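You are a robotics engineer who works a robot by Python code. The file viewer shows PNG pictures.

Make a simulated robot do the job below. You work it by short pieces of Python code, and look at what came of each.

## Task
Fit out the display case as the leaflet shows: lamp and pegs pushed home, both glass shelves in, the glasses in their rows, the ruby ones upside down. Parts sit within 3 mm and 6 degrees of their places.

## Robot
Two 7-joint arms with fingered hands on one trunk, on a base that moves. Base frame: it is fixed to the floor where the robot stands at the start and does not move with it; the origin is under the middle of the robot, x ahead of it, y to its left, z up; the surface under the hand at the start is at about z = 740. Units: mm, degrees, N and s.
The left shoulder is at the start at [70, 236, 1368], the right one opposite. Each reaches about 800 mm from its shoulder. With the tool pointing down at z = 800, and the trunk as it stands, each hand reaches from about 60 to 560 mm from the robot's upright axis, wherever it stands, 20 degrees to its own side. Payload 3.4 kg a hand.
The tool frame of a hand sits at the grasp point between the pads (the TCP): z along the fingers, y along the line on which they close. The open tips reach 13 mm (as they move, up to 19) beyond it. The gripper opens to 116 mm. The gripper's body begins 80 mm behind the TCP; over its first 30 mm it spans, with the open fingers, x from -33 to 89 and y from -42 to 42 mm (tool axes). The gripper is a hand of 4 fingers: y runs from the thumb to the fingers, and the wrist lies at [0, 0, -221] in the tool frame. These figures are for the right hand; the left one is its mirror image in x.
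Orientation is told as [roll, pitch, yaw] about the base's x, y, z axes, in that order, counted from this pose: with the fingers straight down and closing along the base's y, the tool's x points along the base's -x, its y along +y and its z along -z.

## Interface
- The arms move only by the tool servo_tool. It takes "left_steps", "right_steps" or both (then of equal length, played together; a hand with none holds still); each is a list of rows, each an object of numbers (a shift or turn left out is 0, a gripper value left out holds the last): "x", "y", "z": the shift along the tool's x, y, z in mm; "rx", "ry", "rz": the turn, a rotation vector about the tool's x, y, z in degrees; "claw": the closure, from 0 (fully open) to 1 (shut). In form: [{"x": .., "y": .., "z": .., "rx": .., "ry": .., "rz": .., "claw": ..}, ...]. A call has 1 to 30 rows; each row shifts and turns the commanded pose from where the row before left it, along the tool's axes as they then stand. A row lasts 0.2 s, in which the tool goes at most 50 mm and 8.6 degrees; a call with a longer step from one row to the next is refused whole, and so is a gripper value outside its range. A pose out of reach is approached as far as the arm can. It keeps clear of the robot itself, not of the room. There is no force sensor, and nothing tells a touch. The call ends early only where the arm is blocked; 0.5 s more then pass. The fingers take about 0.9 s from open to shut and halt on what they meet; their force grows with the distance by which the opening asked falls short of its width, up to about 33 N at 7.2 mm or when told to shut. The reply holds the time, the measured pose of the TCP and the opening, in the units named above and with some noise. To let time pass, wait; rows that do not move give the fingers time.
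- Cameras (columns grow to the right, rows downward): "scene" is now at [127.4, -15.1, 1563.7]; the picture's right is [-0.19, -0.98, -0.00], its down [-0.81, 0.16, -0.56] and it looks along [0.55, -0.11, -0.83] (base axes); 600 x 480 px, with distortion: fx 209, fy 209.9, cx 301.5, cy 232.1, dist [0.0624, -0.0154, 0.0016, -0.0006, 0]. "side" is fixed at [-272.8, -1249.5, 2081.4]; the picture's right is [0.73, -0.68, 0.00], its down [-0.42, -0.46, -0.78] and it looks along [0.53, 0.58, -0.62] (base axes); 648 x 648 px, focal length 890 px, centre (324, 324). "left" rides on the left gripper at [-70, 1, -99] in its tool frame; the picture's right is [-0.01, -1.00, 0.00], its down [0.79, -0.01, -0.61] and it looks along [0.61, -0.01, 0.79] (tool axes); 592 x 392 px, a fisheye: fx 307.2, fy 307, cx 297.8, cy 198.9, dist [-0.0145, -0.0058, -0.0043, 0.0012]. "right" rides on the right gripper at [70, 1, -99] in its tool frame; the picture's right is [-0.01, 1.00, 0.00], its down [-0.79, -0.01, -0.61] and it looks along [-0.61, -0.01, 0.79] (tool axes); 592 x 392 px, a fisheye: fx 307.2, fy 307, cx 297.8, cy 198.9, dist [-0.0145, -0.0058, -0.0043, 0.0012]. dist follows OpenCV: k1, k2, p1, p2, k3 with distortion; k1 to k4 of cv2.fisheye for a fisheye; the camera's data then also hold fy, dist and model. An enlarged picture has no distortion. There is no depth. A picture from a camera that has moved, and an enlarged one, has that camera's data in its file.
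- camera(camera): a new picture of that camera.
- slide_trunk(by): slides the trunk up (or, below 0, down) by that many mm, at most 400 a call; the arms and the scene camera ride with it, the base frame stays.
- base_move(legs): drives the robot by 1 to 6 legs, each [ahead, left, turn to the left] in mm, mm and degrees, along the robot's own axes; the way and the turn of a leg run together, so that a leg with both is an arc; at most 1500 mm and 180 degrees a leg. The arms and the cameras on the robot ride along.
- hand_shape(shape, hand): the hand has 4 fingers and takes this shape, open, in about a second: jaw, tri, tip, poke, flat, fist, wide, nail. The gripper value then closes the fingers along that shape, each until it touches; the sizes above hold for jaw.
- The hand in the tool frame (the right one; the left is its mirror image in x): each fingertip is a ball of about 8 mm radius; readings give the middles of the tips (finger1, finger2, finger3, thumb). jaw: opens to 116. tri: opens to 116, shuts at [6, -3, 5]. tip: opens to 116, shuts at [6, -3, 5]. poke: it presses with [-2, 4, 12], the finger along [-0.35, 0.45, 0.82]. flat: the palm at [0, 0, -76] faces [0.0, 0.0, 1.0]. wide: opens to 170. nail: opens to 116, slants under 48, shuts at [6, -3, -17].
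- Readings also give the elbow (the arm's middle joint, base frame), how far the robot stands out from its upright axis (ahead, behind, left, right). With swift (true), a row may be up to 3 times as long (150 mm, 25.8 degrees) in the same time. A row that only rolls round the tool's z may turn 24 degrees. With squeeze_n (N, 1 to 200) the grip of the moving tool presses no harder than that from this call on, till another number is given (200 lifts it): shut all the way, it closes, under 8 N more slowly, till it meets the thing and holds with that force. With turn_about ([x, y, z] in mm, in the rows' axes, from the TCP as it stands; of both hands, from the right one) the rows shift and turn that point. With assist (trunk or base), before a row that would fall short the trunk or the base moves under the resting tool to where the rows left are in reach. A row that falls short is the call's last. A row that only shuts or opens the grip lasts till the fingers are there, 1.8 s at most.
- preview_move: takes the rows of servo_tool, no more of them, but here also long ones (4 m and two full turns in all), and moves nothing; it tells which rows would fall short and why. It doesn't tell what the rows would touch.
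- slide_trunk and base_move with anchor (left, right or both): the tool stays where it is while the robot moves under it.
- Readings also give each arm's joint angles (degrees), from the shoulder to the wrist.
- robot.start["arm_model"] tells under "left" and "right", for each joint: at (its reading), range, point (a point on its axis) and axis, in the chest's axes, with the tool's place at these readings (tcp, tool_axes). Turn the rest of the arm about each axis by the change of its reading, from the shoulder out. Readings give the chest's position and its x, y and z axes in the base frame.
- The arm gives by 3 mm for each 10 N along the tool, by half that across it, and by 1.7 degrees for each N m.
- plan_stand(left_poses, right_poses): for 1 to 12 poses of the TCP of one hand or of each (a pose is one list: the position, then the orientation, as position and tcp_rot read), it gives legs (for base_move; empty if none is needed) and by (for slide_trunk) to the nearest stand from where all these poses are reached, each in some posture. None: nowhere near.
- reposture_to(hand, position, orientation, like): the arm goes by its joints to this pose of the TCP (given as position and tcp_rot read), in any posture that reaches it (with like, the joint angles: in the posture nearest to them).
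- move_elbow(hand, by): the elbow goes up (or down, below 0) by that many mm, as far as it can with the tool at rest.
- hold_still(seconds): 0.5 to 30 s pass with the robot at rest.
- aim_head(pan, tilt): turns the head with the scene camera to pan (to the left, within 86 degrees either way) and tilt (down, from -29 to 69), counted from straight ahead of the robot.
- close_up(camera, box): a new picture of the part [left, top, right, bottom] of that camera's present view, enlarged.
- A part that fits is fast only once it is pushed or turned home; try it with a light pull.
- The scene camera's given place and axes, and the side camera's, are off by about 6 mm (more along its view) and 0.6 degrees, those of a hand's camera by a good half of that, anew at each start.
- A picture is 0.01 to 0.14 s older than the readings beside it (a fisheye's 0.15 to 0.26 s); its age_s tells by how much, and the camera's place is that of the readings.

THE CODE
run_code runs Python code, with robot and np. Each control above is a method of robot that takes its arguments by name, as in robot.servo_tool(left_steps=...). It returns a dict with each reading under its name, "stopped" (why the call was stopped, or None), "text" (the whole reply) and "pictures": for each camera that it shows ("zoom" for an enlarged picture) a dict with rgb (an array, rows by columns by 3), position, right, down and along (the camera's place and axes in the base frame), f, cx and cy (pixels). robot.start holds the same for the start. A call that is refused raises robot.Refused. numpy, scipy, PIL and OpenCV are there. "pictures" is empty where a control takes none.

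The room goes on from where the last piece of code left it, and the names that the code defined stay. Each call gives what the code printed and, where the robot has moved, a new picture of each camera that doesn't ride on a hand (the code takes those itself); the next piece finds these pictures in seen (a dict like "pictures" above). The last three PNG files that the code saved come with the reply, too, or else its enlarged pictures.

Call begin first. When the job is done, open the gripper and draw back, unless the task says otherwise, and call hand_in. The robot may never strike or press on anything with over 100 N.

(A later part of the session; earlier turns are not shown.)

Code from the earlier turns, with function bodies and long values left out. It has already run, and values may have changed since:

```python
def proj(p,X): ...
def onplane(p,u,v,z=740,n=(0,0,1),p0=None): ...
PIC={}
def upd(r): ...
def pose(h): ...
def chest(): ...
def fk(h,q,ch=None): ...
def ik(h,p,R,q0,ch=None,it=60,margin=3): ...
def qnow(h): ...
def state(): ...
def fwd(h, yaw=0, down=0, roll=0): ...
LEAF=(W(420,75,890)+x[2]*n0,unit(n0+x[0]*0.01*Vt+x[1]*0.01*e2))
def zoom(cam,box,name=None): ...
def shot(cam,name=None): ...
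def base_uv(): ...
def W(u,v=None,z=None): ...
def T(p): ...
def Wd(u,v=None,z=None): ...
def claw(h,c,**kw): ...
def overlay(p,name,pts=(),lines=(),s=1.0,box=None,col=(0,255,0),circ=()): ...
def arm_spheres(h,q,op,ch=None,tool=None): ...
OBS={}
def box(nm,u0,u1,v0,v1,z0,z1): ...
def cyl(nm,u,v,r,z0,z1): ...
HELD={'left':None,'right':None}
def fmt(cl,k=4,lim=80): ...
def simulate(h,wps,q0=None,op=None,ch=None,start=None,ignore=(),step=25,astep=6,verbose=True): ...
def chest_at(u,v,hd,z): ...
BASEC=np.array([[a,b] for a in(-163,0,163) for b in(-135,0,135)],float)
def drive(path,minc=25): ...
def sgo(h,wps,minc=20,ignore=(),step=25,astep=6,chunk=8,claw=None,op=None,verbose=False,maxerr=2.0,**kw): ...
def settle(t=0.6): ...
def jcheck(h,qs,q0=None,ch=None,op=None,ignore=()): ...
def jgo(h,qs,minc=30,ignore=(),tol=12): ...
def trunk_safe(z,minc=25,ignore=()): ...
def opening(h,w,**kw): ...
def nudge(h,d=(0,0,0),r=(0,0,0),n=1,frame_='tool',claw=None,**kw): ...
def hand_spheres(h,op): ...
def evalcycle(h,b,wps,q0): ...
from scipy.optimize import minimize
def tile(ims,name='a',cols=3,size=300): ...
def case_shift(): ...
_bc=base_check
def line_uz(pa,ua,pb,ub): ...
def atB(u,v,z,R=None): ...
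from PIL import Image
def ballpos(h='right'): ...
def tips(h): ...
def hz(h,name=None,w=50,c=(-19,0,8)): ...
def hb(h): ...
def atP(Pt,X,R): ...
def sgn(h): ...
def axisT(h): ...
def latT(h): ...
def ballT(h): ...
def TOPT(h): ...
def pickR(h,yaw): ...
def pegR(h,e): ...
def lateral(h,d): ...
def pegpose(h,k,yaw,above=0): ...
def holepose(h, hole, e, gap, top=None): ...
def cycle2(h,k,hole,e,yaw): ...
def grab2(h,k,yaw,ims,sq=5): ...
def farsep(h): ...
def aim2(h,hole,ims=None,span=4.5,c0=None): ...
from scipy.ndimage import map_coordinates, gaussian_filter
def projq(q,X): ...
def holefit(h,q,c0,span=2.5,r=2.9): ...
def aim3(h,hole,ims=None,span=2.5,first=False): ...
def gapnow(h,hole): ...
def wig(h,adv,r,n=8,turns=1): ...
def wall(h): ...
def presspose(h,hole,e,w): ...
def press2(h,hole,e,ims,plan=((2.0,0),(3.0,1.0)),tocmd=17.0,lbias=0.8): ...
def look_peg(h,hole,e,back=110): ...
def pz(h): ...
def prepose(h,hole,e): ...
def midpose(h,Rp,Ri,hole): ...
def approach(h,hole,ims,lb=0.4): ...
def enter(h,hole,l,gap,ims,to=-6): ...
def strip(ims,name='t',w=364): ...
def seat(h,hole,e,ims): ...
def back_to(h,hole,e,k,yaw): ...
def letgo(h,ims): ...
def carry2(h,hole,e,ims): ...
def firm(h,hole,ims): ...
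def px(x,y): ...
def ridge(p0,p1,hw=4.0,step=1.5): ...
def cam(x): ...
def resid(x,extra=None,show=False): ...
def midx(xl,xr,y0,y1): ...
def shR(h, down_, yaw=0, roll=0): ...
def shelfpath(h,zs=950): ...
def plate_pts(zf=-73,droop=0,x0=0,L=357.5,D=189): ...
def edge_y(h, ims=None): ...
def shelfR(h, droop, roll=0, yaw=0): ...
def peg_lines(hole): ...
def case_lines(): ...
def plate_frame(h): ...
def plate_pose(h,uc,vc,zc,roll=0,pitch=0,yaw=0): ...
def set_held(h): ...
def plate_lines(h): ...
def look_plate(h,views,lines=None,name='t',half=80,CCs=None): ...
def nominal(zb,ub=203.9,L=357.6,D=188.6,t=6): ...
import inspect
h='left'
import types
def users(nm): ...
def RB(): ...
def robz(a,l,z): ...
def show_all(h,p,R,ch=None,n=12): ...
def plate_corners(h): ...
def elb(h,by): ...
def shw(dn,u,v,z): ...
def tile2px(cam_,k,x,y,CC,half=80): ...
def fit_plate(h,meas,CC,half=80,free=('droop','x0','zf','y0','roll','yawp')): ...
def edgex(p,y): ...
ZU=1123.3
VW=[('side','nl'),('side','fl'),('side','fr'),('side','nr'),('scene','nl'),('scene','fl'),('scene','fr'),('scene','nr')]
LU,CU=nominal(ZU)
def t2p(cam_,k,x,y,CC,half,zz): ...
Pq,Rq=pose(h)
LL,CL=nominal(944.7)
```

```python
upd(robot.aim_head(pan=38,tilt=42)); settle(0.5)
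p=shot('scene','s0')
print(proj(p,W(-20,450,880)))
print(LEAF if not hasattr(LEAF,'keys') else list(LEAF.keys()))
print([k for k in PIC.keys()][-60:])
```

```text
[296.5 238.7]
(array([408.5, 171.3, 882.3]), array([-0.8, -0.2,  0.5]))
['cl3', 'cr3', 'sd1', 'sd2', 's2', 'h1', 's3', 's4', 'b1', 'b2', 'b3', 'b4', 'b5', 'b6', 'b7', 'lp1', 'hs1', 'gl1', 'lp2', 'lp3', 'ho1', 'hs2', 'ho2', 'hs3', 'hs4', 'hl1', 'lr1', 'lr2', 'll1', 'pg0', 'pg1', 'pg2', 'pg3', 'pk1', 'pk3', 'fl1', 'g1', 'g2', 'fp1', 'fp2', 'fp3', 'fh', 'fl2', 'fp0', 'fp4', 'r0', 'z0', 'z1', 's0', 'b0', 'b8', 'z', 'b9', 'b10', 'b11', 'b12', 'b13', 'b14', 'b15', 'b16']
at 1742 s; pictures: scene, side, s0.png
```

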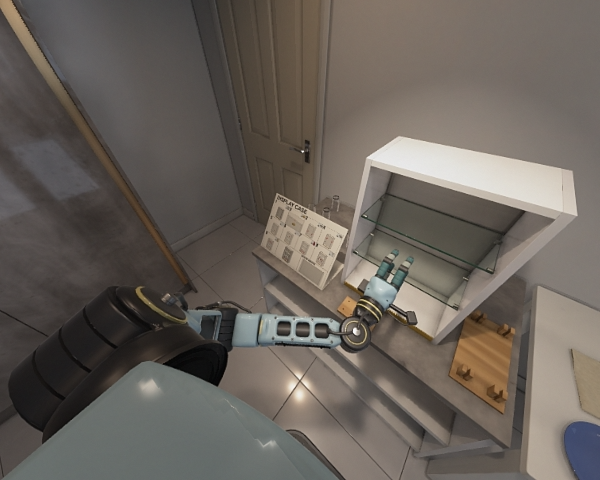

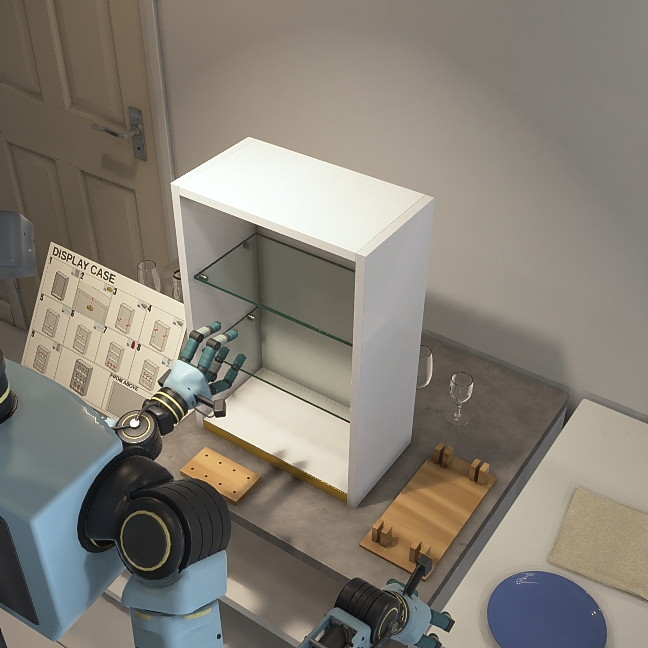

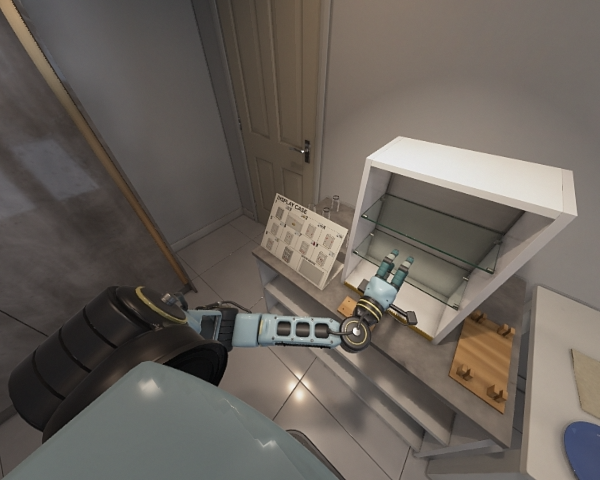

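```python
for k,(c_o,s_o,r_o) in OBS.items():
    if not k.startswith('peg') or k=='pegboard': print(k,np.round(c_o-s_o,0),np.round(c_o+s_o,0),'cyl' if r_o is None else ('' if np.allclose(r_o,np.eye(3)) else 'rot'))
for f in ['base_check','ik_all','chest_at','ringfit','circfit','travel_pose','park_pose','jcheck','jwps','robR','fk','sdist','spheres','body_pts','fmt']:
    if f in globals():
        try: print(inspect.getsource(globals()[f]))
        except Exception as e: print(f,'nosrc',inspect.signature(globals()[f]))
print(np.array(BASEC).shape if not isinstance(BASEC,tuple) else BASEC)
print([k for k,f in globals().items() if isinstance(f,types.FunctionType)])
```

```text
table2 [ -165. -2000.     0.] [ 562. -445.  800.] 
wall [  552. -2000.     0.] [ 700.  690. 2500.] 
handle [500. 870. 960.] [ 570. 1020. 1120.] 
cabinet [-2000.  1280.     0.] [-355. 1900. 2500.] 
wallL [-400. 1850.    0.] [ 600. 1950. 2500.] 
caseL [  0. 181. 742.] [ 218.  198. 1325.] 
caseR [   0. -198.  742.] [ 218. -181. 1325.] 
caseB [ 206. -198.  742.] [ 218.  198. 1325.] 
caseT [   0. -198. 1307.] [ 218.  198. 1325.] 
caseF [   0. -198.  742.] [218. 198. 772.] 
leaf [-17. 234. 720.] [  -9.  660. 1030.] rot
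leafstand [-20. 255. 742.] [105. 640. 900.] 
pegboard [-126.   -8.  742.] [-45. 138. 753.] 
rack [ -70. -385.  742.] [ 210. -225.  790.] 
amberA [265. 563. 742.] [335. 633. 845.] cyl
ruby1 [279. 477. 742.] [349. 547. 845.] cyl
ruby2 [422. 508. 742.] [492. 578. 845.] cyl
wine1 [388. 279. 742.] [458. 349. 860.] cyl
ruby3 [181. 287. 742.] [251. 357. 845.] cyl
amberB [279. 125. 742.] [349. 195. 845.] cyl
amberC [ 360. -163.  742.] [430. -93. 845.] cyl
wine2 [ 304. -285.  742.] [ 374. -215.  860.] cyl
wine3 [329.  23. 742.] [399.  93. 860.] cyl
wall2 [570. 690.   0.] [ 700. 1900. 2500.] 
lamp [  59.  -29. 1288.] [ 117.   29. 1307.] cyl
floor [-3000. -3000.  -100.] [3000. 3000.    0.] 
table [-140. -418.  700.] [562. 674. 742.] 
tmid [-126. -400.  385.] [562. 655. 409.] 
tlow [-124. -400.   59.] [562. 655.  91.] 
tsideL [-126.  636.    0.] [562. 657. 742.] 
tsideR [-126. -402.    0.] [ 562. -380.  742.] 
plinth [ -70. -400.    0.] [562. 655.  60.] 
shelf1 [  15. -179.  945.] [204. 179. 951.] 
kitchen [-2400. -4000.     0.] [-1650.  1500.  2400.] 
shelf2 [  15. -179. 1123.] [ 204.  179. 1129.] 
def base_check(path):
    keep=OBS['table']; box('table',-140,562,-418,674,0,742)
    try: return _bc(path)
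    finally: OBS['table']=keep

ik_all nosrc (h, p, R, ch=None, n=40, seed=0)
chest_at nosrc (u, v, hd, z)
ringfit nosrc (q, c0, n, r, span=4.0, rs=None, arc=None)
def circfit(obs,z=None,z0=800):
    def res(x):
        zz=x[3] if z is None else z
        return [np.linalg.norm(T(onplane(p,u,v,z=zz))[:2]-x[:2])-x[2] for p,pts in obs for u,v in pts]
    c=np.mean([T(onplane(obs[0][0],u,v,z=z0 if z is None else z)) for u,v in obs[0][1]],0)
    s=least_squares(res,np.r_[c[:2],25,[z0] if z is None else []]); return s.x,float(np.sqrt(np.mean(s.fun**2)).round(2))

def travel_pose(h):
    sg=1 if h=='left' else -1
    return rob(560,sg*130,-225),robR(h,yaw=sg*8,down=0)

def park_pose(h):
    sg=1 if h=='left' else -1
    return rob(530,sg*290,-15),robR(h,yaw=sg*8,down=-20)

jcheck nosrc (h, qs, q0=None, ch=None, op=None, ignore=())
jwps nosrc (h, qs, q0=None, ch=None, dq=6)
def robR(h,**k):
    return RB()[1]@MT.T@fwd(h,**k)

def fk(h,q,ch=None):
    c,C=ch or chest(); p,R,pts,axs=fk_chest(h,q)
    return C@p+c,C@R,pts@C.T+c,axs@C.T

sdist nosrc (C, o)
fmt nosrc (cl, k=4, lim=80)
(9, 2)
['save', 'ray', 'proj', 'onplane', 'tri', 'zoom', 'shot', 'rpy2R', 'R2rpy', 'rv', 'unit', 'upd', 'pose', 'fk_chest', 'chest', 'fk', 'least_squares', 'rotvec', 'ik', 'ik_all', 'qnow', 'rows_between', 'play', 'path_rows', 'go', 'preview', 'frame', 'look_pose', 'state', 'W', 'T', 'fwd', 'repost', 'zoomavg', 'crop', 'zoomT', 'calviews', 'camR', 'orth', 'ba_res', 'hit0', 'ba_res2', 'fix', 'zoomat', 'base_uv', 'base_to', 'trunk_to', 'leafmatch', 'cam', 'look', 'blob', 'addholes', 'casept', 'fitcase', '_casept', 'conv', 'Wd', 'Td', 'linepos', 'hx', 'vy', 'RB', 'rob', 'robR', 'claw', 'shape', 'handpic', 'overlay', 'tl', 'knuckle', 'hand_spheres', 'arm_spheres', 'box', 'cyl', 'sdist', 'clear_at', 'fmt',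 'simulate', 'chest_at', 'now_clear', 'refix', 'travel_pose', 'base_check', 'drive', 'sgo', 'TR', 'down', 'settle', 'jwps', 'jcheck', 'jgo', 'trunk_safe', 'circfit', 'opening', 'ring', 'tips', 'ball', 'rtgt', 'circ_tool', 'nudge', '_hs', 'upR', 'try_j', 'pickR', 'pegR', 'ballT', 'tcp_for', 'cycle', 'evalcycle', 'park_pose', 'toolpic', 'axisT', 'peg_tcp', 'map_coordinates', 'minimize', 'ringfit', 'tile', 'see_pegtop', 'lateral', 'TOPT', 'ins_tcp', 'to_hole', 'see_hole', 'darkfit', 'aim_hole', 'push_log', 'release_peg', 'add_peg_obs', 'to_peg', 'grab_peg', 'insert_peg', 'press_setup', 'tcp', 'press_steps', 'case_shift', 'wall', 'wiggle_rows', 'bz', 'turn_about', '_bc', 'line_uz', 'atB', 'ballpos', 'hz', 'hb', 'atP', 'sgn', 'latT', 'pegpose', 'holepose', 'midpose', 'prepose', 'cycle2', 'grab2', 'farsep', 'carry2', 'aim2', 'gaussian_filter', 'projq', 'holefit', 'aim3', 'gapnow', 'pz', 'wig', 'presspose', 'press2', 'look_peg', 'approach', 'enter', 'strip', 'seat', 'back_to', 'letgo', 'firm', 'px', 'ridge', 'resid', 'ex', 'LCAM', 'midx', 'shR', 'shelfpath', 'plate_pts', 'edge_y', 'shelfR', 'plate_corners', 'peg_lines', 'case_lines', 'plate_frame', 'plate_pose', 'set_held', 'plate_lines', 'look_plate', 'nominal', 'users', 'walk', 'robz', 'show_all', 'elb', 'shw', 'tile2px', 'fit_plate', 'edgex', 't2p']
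at 1742 s; pictures: none, as the robot has not moved
```

```python
GL={'amberA':[296,607],'amberB':[315,157],'amberC':[397,-132],'ruby1':[313,509],'ruby2':[456,537],'ruby3':[217,320],'wine1':[420,316],'wine2':[340,-252],'wine3':[365,56]}
GH={'amber':91,'ruby':95,'wine':116}; GR={'amber':22,'ruby':18,'wine':20}
ZT=741.0
def gray(p):
    if '_g' not in p: p['_g']=p['rgb'].astype(float).mean(2)
    return p['_g']
def ringpts(u,v,z,r,n=72):
    a=np.linspace(0,2*np.pi,n,endpoint=False)
    return ORGW+np.outer(u+r*np.cos(a),UW)+np.outer(v+r*np.sin(a),VW)+np.outer(np.full(n,z),[0,0,1.])
ORGW=W(0,0,0); UW=W(1,0,0)-ORGW; VW=W(0,1,0)-ORGW
def projN(p,X):
    try:
        x=np.array(proj(p,X)); 
        if x.shape==(len(X),2): return x
    except Exception: pass
    return np.array([proj(p,a) for a in X])
def ridgeim(p,s):
    k='_r%g'%s
    if k not in p:
        g=np.log(gray(p)+8); p[k]=np.clip(gaussian_filter(g,s*2.5)-gaussian_filter(g,s),-0.05,0.35)
    return p[k]
def ringscore(p,x,s):
    uv=projN(p,ringpts(*x)); return map_coordinates(ridgeim(p,s),[uv[:,1],uv[:,0]],order=1,mode='constant',cval=0).mean()
t=ringpts(315,157,832,22); print(projN(PIC['b2'],t)[:2])
ims=[]
for nm in ('b2','b4'):
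    p=PIC[nm]; im=overlay(p,None,lines=[np.vstack([ringpts(*GL[g],ZT+GH[g[:-1]],GR[g[:-1]])]*2)[:73] for g in GL],s=1.5,col=(255,0,0)); ims.append(im)
tile(ims,'t',2,888)
```

```text
[[192.3 103.8]
 [194.5 103.6]]
at 1742 s; pictures: t.png
```

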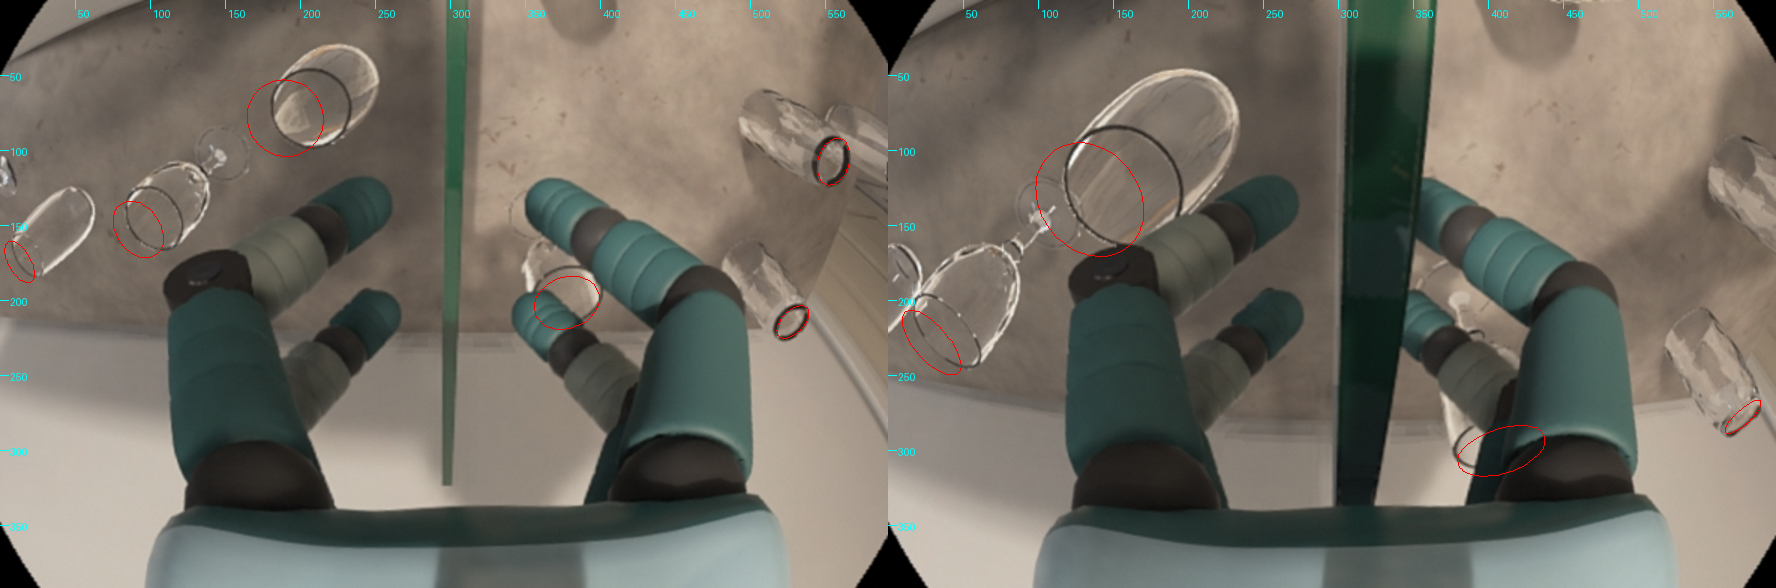

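```python
def fitring(ps,x0,span=(18,18,8),stepg=3,fixz=False,fixr=False,s1=1.6,s2=0.9):
    x0=np.array(x0,float); best=(-1,None)
    zs=[0] if fixz else np.arange(-span[2],span[2]+.1,4)
    for dz in zs:
        base=ringpts(x0[0],x0[1],x0[2]+dz,x0[3],36)
        du,dv=np.meshgrid(np.arange(-span[0],span[0]+.1,stepg),np.arange(-span[1],span[1]+.1,stepg)); du=du.ravel(); dv=dv.ravel()
        X=(base[None]+du[:,None,None]*UW+dv[:,None,None]*VW).reshape(-1,3); sc=0
        for p in ps:
            uv=projN(p,X); sc=sc+map_coordinates(ridgeim(p,s1),[uv[:,1],uv[:,0]],order=1,mode='constant',cval=0).reshape(len(du),-1).mean(1)
        i=np.argmax(sc)
        if sc[i]>best[0]: best=(sc[i],x0+[du[i],dv[i],dz,0])
    x=best[1]; fr=[0,1]+([] if fixz else [2])+([] if fixr else [3])
    for s in (s1,s2):
        def f(y):
            xx=x.copy(); xx[fr]=y; return -sum(ringscore(p,xx,s) for p in ps)
        r=minimize(f,x[fr],method='Nelder-Mead',options=dict(xatol=0.03,fatol=1e-5,initial_simplex=np.vstack([x[fr],x[fr]+np.eye(len(fr))*1.2]))); x[fr]=r.x
    return x,[round(float(ringscore(p,x,s2)),3) for p in ps]
FIT={}
for g,ns in {'amberB':['r0','b1','b2','b3','b4','b6','b8'],'wine3':['r0','b1','b2','b3','b4','b6','b8'],'amberC':['b1','b2','b8'],'wine2':['b1','b8'],'wine1':['r0','b0','b2'],'ruby1':['r0','b1','b2','b8'],'ruby2':['b1','b2','b3','b4'],'amberA':['r0','b0','b1','b8']}.items():
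    ps=[PIC[n] for n in ns]
    x,sc=fitring(ps,[*GL[g],ZT+GH[g[:-1]],GR[g[:-1]]]); FIT[g]=x; print(g,x.round(1),'h',round(x[2]-ZT,1),sc)
ims=[overlay(PIC[nm],None,lines=[np.vstack([ringpts(*FIT[g])]*2)[:73] for g in FIT],s=1.5,col=(255,0,0)) for nm in ('b1','b4','r0','b8')]
tile(ims,'t',2,888)
```

```text
amberB [311.  171.2 831.3  21.9] h 90.3 [0.077, 0.11, 0.139, 0.158, 0.182, 0.011, 0.055]
wine3 [361.2  66.6 852.3  21.7] h 111.3 [0.049, 0.066, 0.07, 0.095, 0.076, 0.003, 0.026]
amberC [ 399.  -114.8  827.5   21.5] h 86.5 [0.022, 0.021, 0.02]
wine2 [ 331.3 -242.1  847.2   23.2] h 106.2 [0.03, 0.032]
wine1 [408.2 318.5 875.3  20.3] h 134.3 [0.146, 0.146, 0.016]
ruby1 [314.5 511.8 830.9  17.7] h 89.9 [0.086, 0.18, 0.252, 0.054]
ruby2 [458.2 537.5 834.6  18.1] h 93.6 [0.175, 0.259, 0.17, 0.08]
amberA [296.2 603.8 838.2  21.6] h 97.2 [0.112, 0.112, 0.082, 0.101]
at 1742 s; pictures: t.png
```

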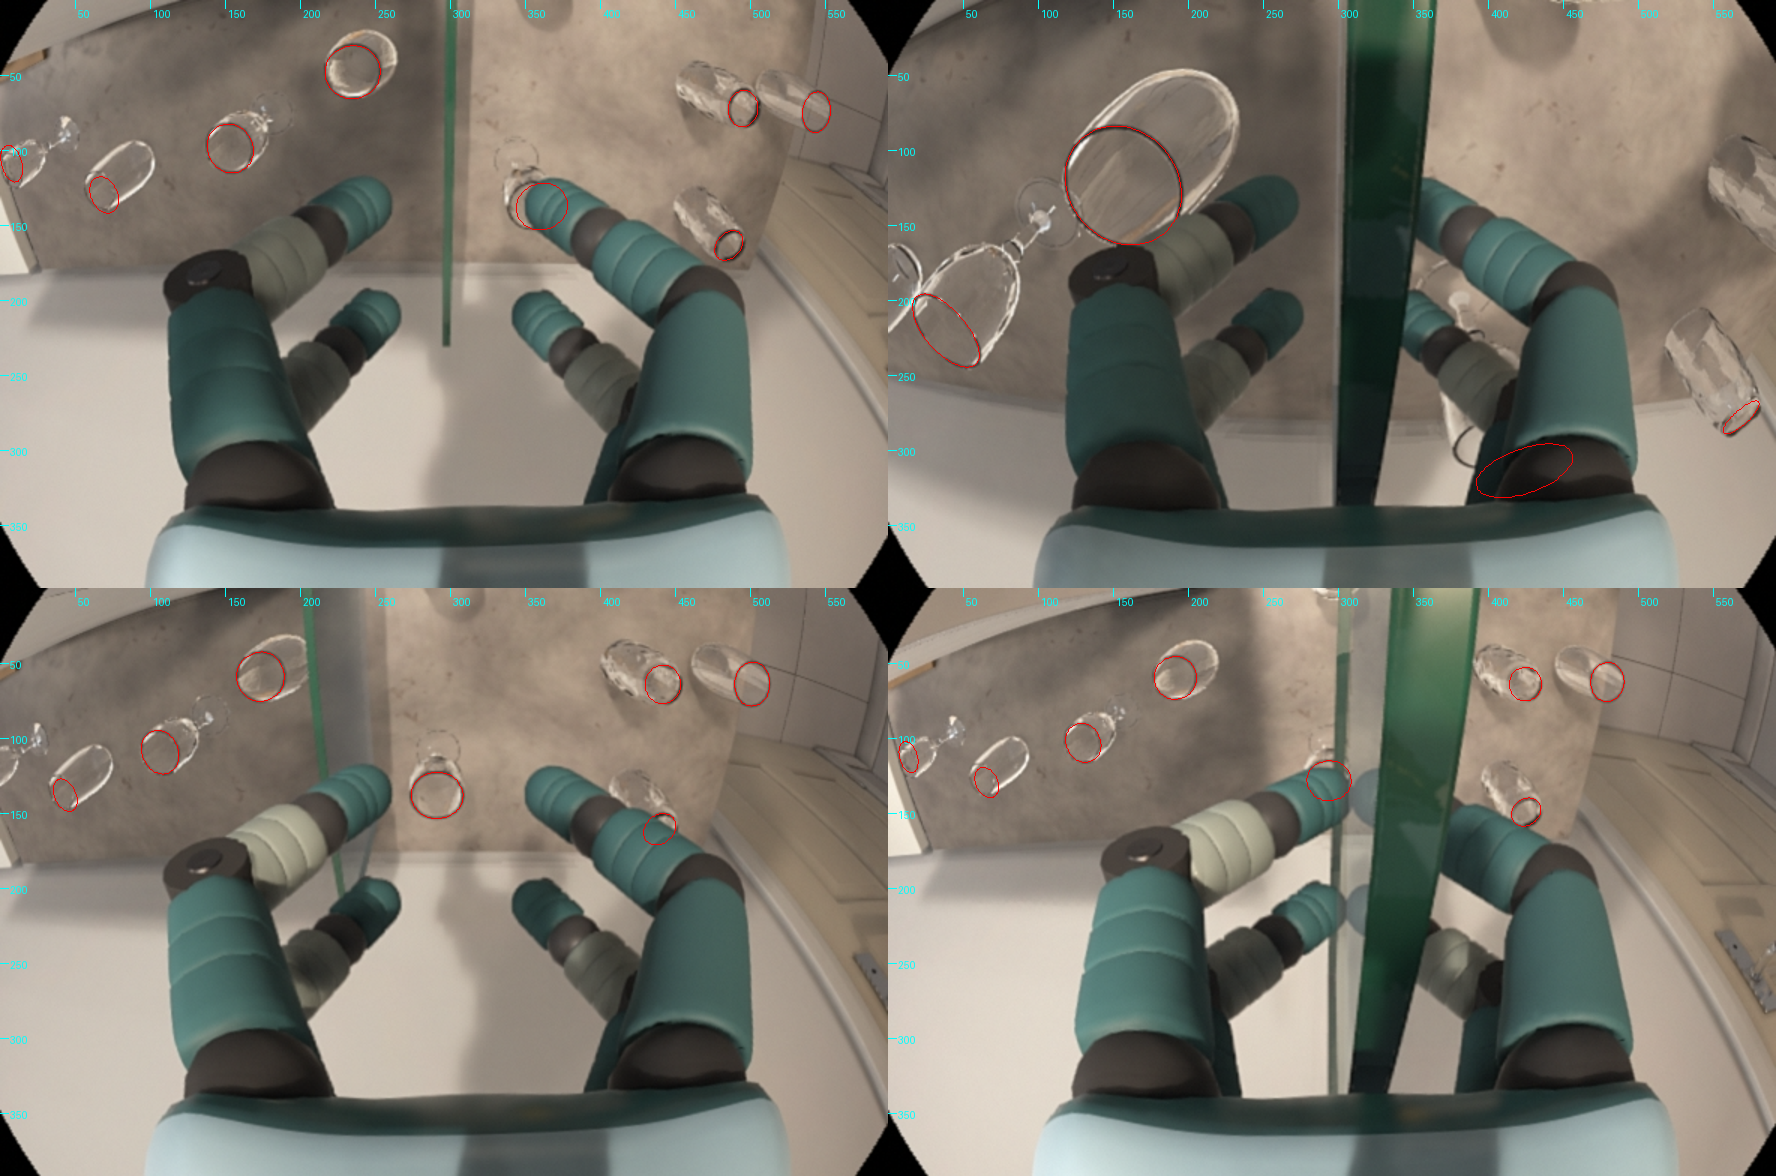

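```python
GH={'amber':90.5,'ruby':92,'wine':112}; GR={'amber':21.9,'ruby':18,'wine':21.7}
zs_=zoom('side',[405,335,495,425],'zs')
for g,ns in {'amberC':['b1','b2','b8'],'wine2':['zs'],'wine1':['r0','b0'],'ruby1':['r0','b1','b2','b8'],'ruby2':['b1','b2','b3','b4'],'amberA':['r0','b0','b1','b8'],'wine3':['b1','b2','b3','b4'],'amberB':['b1','b2','b3','b4']}.items():
    x,sc=fitring([PIC[n] for n in ns],[*GL[g],ZT+GH[g[:-1]],GR[g[:-1]]],fixz=True,fixr=True); print(g,x.round(1),sc); GL[g]=[float(x[0]),float(x[1])]
def glass_obs(g,u=None,v=None,z0=ZT):
    if u is None: u,v=GL[g]
    cyl(g,u,v,{'amber':29,'ruby':29,'wine':26}[g[:-1]],z0,z0+GH[g[:-1]]+1)
for g in GL: glass_obs(g)
overlay(zs_,'t',lines=[np.vstack([ringpts(*GL[g],ZT+GH[g[:-1]],GR[g[:-1]])]*2)[:73] for g in ('wine2','amberC')]+[np.vstack([ringpts(*GL['wine2'],ZT+1,24)]*2)[:73]],col=(255,0,0))
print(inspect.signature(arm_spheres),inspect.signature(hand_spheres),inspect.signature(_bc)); print(BASEC)
c_a,C_a=chest_at(0,0,0,1000); print(T(c_a))
for hh in('left','right'): print([T(x) for x in fk(hh,qnow(hh),(c_a,C_a))[2]])
```

```text
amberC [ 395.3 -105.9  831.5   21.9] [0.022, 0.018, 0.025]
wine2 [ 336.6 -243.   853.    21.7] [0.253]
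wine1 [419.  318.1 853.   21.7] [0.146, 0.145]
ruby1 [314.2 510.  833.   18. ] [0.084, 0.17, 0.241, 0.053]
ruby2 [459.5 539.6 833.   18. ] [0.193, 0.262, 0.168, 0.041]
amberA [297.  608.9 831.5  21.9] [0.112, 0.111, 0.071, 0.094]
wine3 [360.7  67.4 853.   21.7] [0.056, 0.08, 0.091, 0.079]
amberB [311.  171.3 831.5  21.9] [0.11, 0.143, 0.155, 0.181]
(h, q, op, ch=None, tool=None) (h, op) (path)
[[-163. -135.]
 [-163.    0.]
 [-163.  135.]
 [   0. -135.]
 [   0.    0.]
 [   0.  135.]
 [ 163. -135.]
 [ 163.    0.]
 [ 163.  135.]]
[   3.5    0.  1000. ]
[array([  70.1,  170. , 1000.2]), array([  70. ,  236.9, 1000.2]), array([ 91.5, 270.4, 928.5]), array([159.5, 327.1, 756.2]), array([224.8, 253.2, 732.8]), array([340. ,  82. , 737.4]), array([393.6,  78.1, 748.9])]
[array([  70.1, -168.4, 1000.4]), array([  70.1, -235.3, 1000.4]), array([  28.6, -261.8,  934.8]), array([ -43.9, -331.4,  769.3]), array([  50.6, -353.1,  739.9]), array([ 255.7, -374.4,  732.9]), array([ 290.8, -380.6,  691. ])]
at 1742 s; pictures: zs.png, t.png
```

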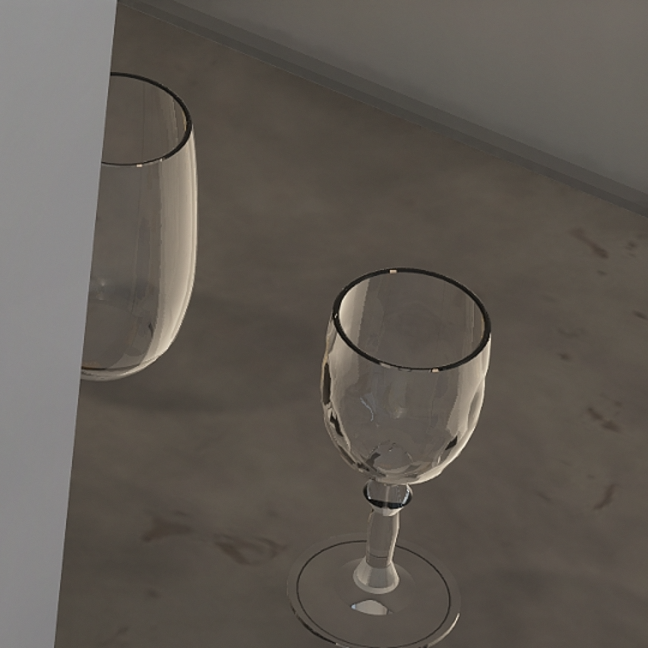

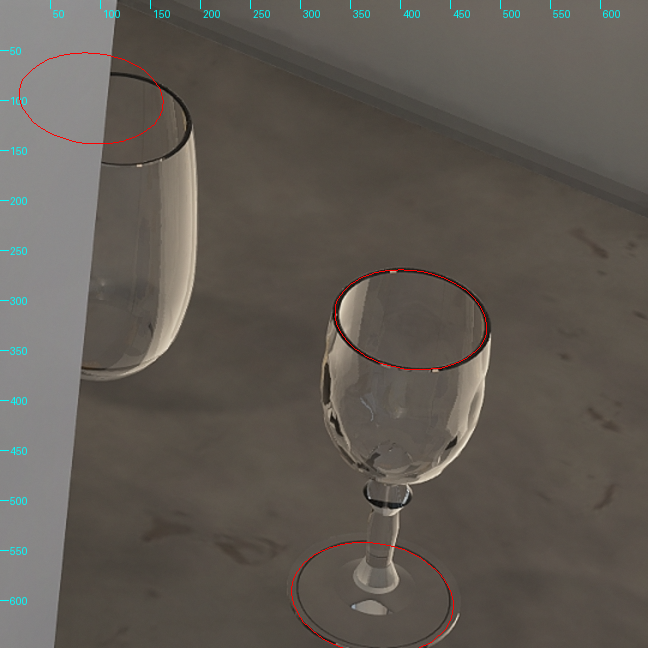

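```python
x,sc=fitring([zs_],[400,-116,ZT+GH['amber'],GR['amber']],fixz=True,fixr=True); print(x,sc); GL['amberC']=[float(x[0]),float(x[1])]; glass_obs('amberC')
GU,GV=88.7,104.3
STG=(-72,-105)
def hR(h,dn=5,yaw=0): return fwd(h,yaw=yaw,down=dn)
show_all('right',W(-72,-105,799),hR('right'),chest_at(-600,60,-10,1050))
def cyc(h,zs=772.4):
    z1=zs+58+6; R_=hR(h)
    return [(W(-170,STG[1],799),R_),(W(*STG,799),R_),(W(*STG,z1),R_),(W(-72,GV,z1),R_),(W(GU,GV,z1),R_),(W(-72,GV,z1),R_),(W(-72,-GV,z1),R_),(W(GU,-GV,z1),R_)]
for b4 in [(-600,60,-10,1050),(-600,160,-10,1050),(-600,160,-10,1000),(-580,200,-20,1020),(-620,120,0,1000),(-560,200,-20,1100),(-600,250,-25,1000)]:
    for q0 in ([20,25,-55,110,120,45,0],[20,25,-55,110,-60,-45,170]):
        r=evalcycle('right',b4,cyc('right'),np.array(q0,float))
        if r: print(b4,'err',round(r[0],1),'dq',round(r[1]),'marg',r[2].round(0),fmt(r[3]),'\n   qmin',r[4].min(0).round(0),'qmax',r[4].max(0).round(0))
        else: print(b4,None)
```

```text
[ 390.8 -117.3  831.5   21.9] [0.134]
[  4.  21. -41. 112. -49. -38. 156.] marg 16.0
[  78.   33. -122.  112.  -28.  -79. -150.] marg 22.0
[-13. -11. -17. 112. 161.  17. -85.] marg 3.0
[  82.   30. -128.  112.  -26.  -81. -146.] marg 19.0
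[-16. -20. -12. 112.   4. -16.  64.] marg 3.0
[-16. -20. -12. 112.   4. -16.  64.] marg 3.0
[  49.   40.  -90.  112.  -40.  -66. -169.] marg 3.0
[ 14.  30. -52. 112. -48. -47. 167.] marg 5.0
[ 24.  35. -63. 112. 134.  53.  -5.] marg 30.0
[ -2.  14. -33. 112. 132.  32. -33.] marg 32.0
[ 10.  27. -47. 112. -49. -43. 163.] marg 9.0
[ -1.  15. -35. 112. -48. -33. 148.] marg 24.0
(-600, 60, -10, 1050) err 0.0 dq 13 marg [ 72.   3.  69.  19.  17.  43. 151.] shelf1/cam 19, caseF/box 21, pegRfl/cam 50, pegLfl/cam 52 
   qmin [  6. -20. -78.  41. 124.  40. -21.] qmax [ 54.  39. -54. 125. 147.  72.   5.]
(-600, 60, -10, 1050) err 11.9 dq 9 marg [ 65.   3.  83.  19. 102.  55.   3.] shelf1/cam 19, caseF/box 21, pegRfl/cam 50, pegLfl/cam 52 
   qmin [ -1. -20. -64.  49. -62. -60. 152.] qmax [ 44.  35. -43. 125. -36. -32. 169.]
(-600, 160, -10, 1050) err 0.0 dq 9 marg [ 67.  21.  83.  17.  14.  54. 153.] shelf1/cam 19, caseF/box 21, pegRfl/cam 50, pegLfl/cam 52 
   qmin [  1.  -2. -64.  65. 126.  27. -19.] qmax [ 43.  57. -46. 127. 150.  61.   7.]
(-600, 160, -10, 1050) err 0.0 dq 9 marg [ 48.  15.  95.  17. 110.  64.   6.] shelf1/cam 19, caseF/box 21, pegRfl/cam 50, pegLfl/cam 52 
   qmin [-18.  -8. -52.  65. -54. -51. 150.] qmax [ 36.  39. -23. 127. -25. -23. 166.]
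(-600, 160, -10, 1000) err 0.0 dq 9 marg [ 69.  23.  84.   9.   3.  48. 146.] shelf1/cam 19, caseF/box 21, pegRfl/cam 50, pegLfl/cam 52 
   qmin [  3.  -0. -63.  72. 138.  33. -26.] qmax [ 49.  62. -43. 135. 161.  67.  -0.]
(-600, 160, -10, 1000) err 0.0 dq 9 marg [ 55.  19.  91.   9. 120.  54.   6.] shelf1/cam 19, caseF/box 21, pegRfl/cam 50, pegLfl/cam 52 
   qmin [-11.  -4. -56.  72. -44. -61. 147.] qmax [ 42.  50. -27. 135. -15. -30. 166.]
(-580, 200, -20, 1020) err 0.0 dq 9 marg [ 76.  18.  79.  17.   4.  56. 149.] shelf1/cam 19, caseF/box 21, pegRfl/cam 50, pegLfl/cam 52 
   qmin [ 10.  -5. -68.  67. 137.  22. -23.] qmax [ 50.  57. -48. 127. 160.  59.  -1.]
(-580, 200, -20, 1020) err 0.0 dq 9 marg [ 64.  14.  86.  17. 122.  61.   7.] shelf1/cam 19, caseF/box 21, pegRfl/cam 50, pegLfl/cam 52 
   qmin [ -2.  -9. -61.  67. -42. -54. 149.] qmax [ 45.  48. -34. 127. -16. -21. 165.]
(-620, 120, 0, 1000) None
(-620, 120, 0, 1000) None
(-560, 200, -20, 1100) err 0.0 dq 10 marg [ 69.  17.  79.  28.  28.  64. 153.] shelf1/cam 19, caseF/box 21, pegRfl/cam 50, pegLfl/cam 52 
   qmin [  3.  -6. -68.  61. 111.  16. -13.] qmax [ 39.  53. -51. 116. 136.  51.  19.]
(-560, 200, -20, 1100) err 0.0 dq 10 marg [48. 10. 93. 28. 99. 76.  3.] shelf1/cam 19, caseF/box 21, pegRfl/cam 50, pegLfl/cam 52 
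   qmin [-18. -13. -54.  61. -65. -39. 154.] qmax [ 33.  36. -21. 116. -35. -10. 169.]
(-600, 250, -25, 1000) err 0.0 dq 12 marg [ 89.  17.  72.  25.   3.  58. 156.] shelf1/cam 19, caseF/box 21, pegRfl/cam 50, pegLfl/cam 52 
   qmin [ 23.  -6. -75.  56. 149.  12. -16.] qmax [ 64.  55. -50. 119. 161.  57.  -4.]
(-600, 250, -25, 1000) err 0.0 dq 12 marg [ 84.  14.  82.  25. 133.  63.   6.] shelf1/cam 19, caseF/box 21, pegRfl/cam 50, pegLfl/cam 52 
   qmin [ 18.  -9. -65.  56. -31. -52. 153.] qmax [ 59.  52. -44. 119.  -9. -11. 166.]
at 1742 s; pictures: none, as the robot has not moved
```

```python
drive([(-900,0,0)])
upd(robot.aim_head(pan=0,tilt=42))
hd_=base_uv()[2]
h='left'
def Ldn(yaw=0,dn=90): return shR('left',dn,yaw=base_uv()[2]+yaw)
cz=chest()[0][2]
wp=[(robz(500,110,cz-260),Ldn(0,25)),(robz(450,150,cz-330),Ldn(0,60)),(robz(420,250,cz-380),Ldn(0,90)),(robz(330,450,cz-380),Ldn()),(robz(170,590,cz-370),Ldn())]
simulate('left',wp)
pR_=robz(500,-250,cz-260); RR_=fwd('right',yaw=hd_,down=5)
show_all('right',pR_,RR_)
print(qnow('right'))
```

```text
base path: shelf2/ltip 103, table2/rtip 117
base None [-900.4    1.9    0.3]
  sim [-400.9  114.1 1085.1] ikerr 0.0 dq 8 [ 11.  31. -48. 127. -25. -72.  59.] elb [-767.  359. 1108.] | 
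  sim [-451.1  153.9 1015.1] ikerr 0.0 dq 7 [ 13.  32. -37. 126.  13. -92.  47.] elb [-757.  369. 1116.] | 
  sim [-481.5  253.8  965.1] ikerr 0.0 dq 6 [  16.   38.  -25.  108.   42. -103.   32.] elb [-747.  395. 1137.] | 
  sim [-572.4  453.4  965.1] ikerr 0.0 dq 6 [-30.  60.  19. 111.  60. -86.   9.] elb [-875.  477. 1219.] | 
  sim [-733.   592.6  975.1] ikerr 0.0 dq 7 [-58.  40.  57. 105.  64. -86. -27.] elb [-989.  430. 1229.] | 
[ -24.  -20.   11.  125. -133.   24. -150.] marg 3.0
[  -5.   59.  -39.  125.  -55.  -50. -169.] marg 3.0
[-24.  28. -10. 125. -49. -25. 159.] marg 13.0
[ -24.  -20.   11.  125. -133.   24. -150.] marg 3.0
[ -24.  -20.   11.  125. -133.   24. -150.] marg 3.0
[  -0.   62.  -44.  125.  -54.  -53. -167.] marg 5.0
[  83.   61. -136.  125.  -42.  -78. -142.] marg 11.0
[-26.   9.  -2. 125. 161.  15. -63.] marg 3.0
[ -25.  -11.    7.  125. -144.   18. -132.] marg 12.0
[  86.   59. -140.  125.  -41.  -80. -140.] marg 7.0
[  31.   69.  -79.  125.  -51.  -63. -157.] marg 15.0
[-22.  35. -14. 125. -53. -30. 169.] marg 3.0
[-32.5  18.8  16.8 116.3  20.8 -47.8  95.8]
at 1746 s; pictures: scene, side
```

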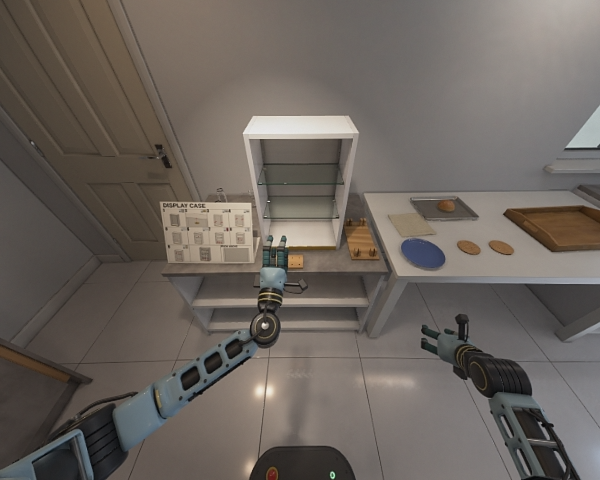

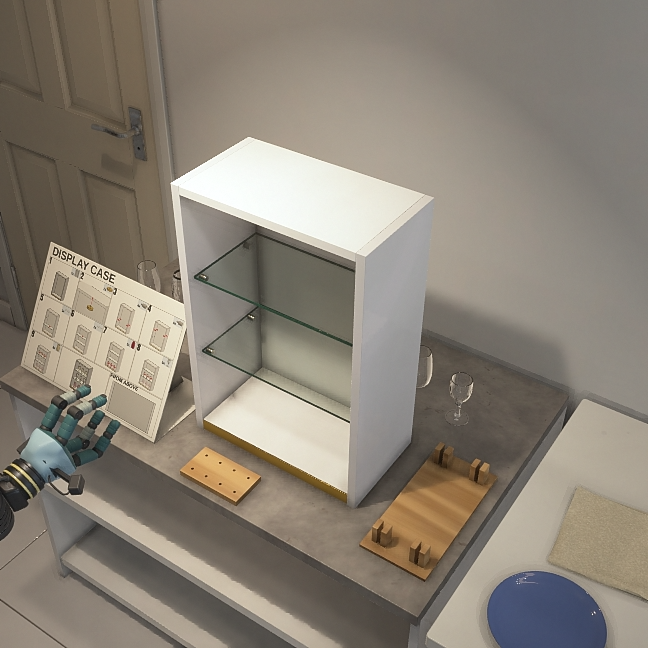

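```python
sgo('left',wp,minc=40)
QS=(-600,130,-8)
chQ=chest_at(*QS,1080)
qR,e=ik('right',W(-170,-105,799),hR('right'),np.array([5,40,-55,115,130,45,0.]),chQ); print(qR.round(0),e)
print(jcheck('right',[qR]))
jgo('right',[qR]); state()
```

```text
left at [-732.3  593.   973.3] err [ 0.7  0.4 -1.8] [-0.   0.1  0.1] op 45.6 elb [-983.  418. 1203.] q [-51.  36.  57. 105.  59. -91. -30.] | 
[ -5.  54. -49. 126. 116.  50.  11.] 0.0033187771954280723
joint path:  lowest tcp 910
318.65728638890306
joint path:  lowest tcp 910
right None [-442.5 -170.4 1063.2] [ -7.  54. -47. 126. 115.  49.  11.] dq [-2. -0.  2. -0. -1. -1.  0.]
t 1761.2; robot x, y, heading [-361.1, -466.3, 12.9]; chest position [-361.4, -466.7, 1345.4]; trunk travel left (down, up) [-852.0, 88.0]; stands out [479.0, 263.0, 640.0, 517.0]; head pan, tilt [0.0, 41.9]; 
left [-326.1, 147.5, 973.1] [-0.1, 0.0, -77.0] 45.6 jaw elbow [-532.8, -80.6, 1203.6] [-50.8, 36.2, 56.8, 104.7, 58.6, -91.2, -30.0]
right [123.4, -534.2, 1063.2] [-0.9, 84.9, -159.7] 43.9 jaw elbow [-193.3, -884.5, 1165.8] [-6.7, 53.8, -47.2, 126.0, 114.8, 48.8, 10.6]
at 1761 s; pictures: scene, side
```

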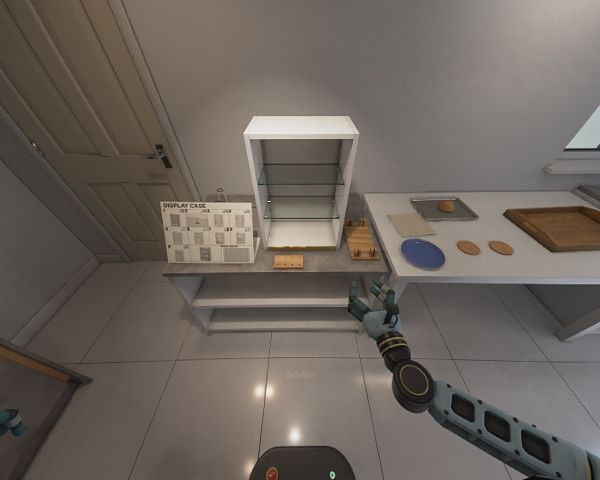

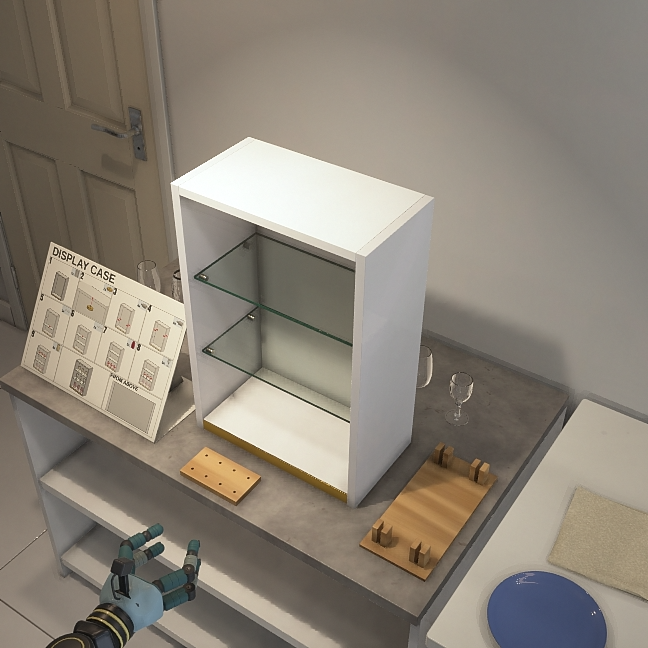

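```python
trunk_safe(1425,minc=40)
sgo('left',[(robz(170,610,1125),Ldn())],minc=40)
drive([(-900,300,-45),(-830,560,-90)])
upd(robot.aim_head(pan=70,tilt=45))
opening('left',100)
settle(); p=shot('left','l0'); print(T(pose('left')[0]))
```

```text
trunk: 
chest z 1423.8
left at [-733.1  612.2 1124.5] err [-0.  -0.5 -0.5] [ 0.1 -0.2 -0.3] op 45.6 elb [-977.  431. 1296.] q [ -51.   40.   68.  106.   64. -102.  -32.] | 
base path: 
base None [-898.6  301.8  -45.4]
base None [-840.2  560.2  -89.5]
[-223.   389.7 1125.6]
at 1776 s; pictures: scene, side, l0.png
```

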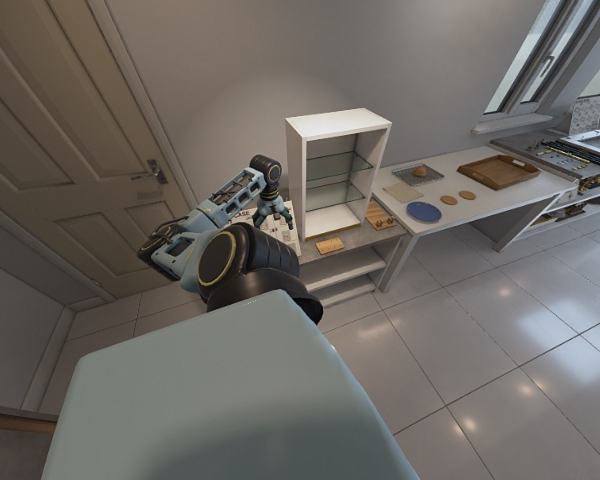

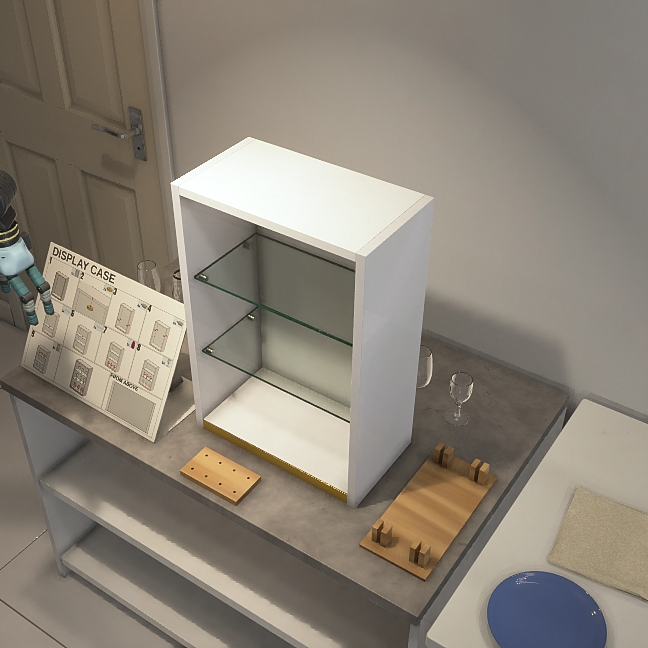

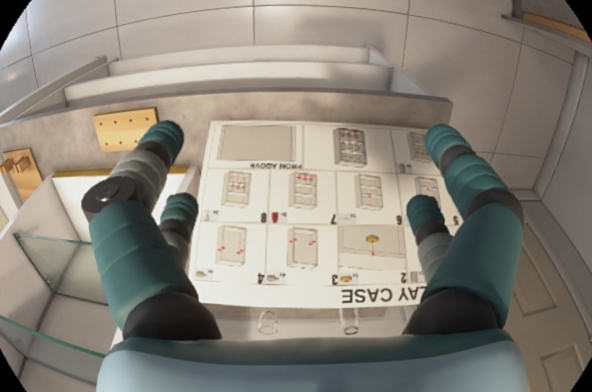

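```python
trunk_safe(1290,minc=40); settle()
p=shot('left','l0')
ims=[]
def leafpt(u,v):
    return onplane(p,u,v,n=LEAF[1],p0=LEAF[0])
P7=[onplane(PIC['l0'],0,0)]
a=zoom('left',[170,70,470,270],'za')
Image.fromarray(a['rgb']).rotate(180).save('za.png')
```

```text
trunk: 
chest z 1288.9
at 1778 s; pictures: scene, side, l0.png, za.png
```

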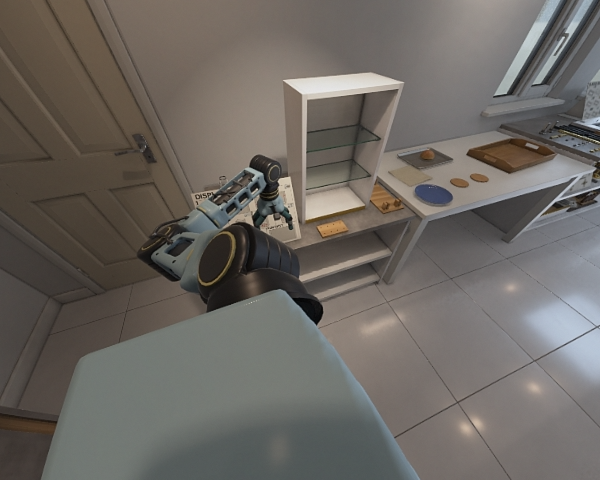

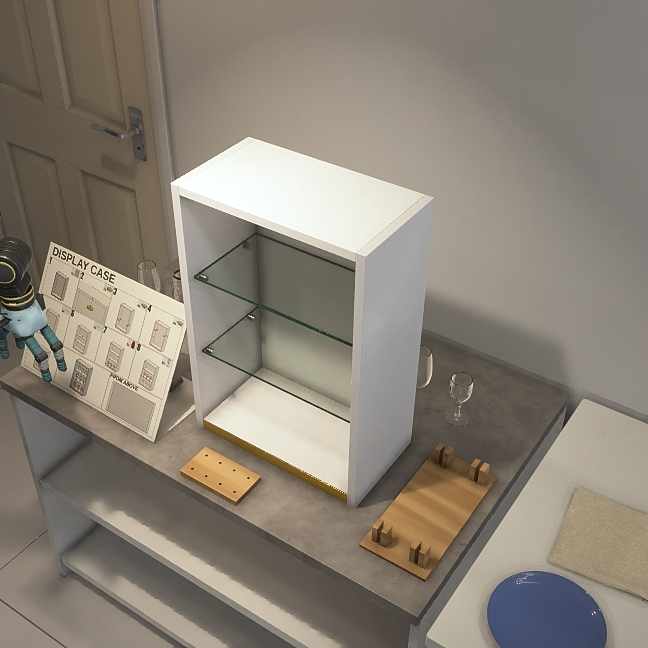

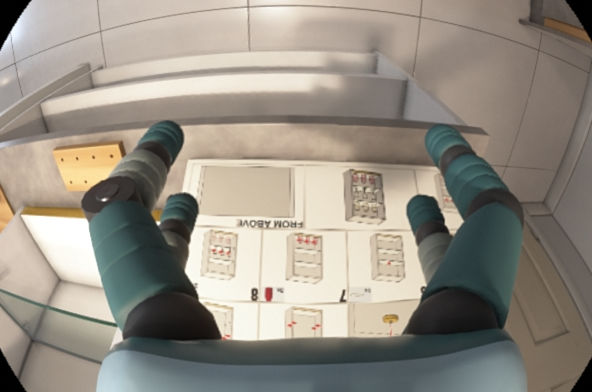

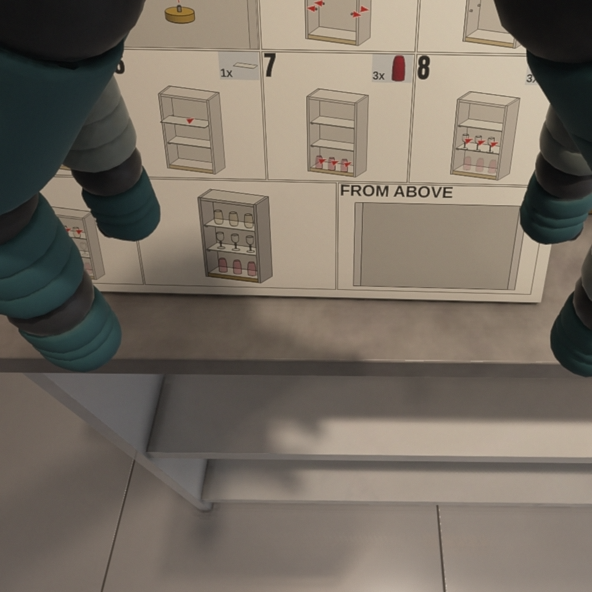

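```python
ims=[]
for b in ([330,160,400,230],[255,225,335,305]):
    a=zoom('left',b,'za'); ims.append(Image.fromarray(a['rgb']).rotate(180).resize((888,888),Image.LANCZOS))
tile(ims,'za',2,888)
```

```text
at 1778 s; pictures: za.png
```

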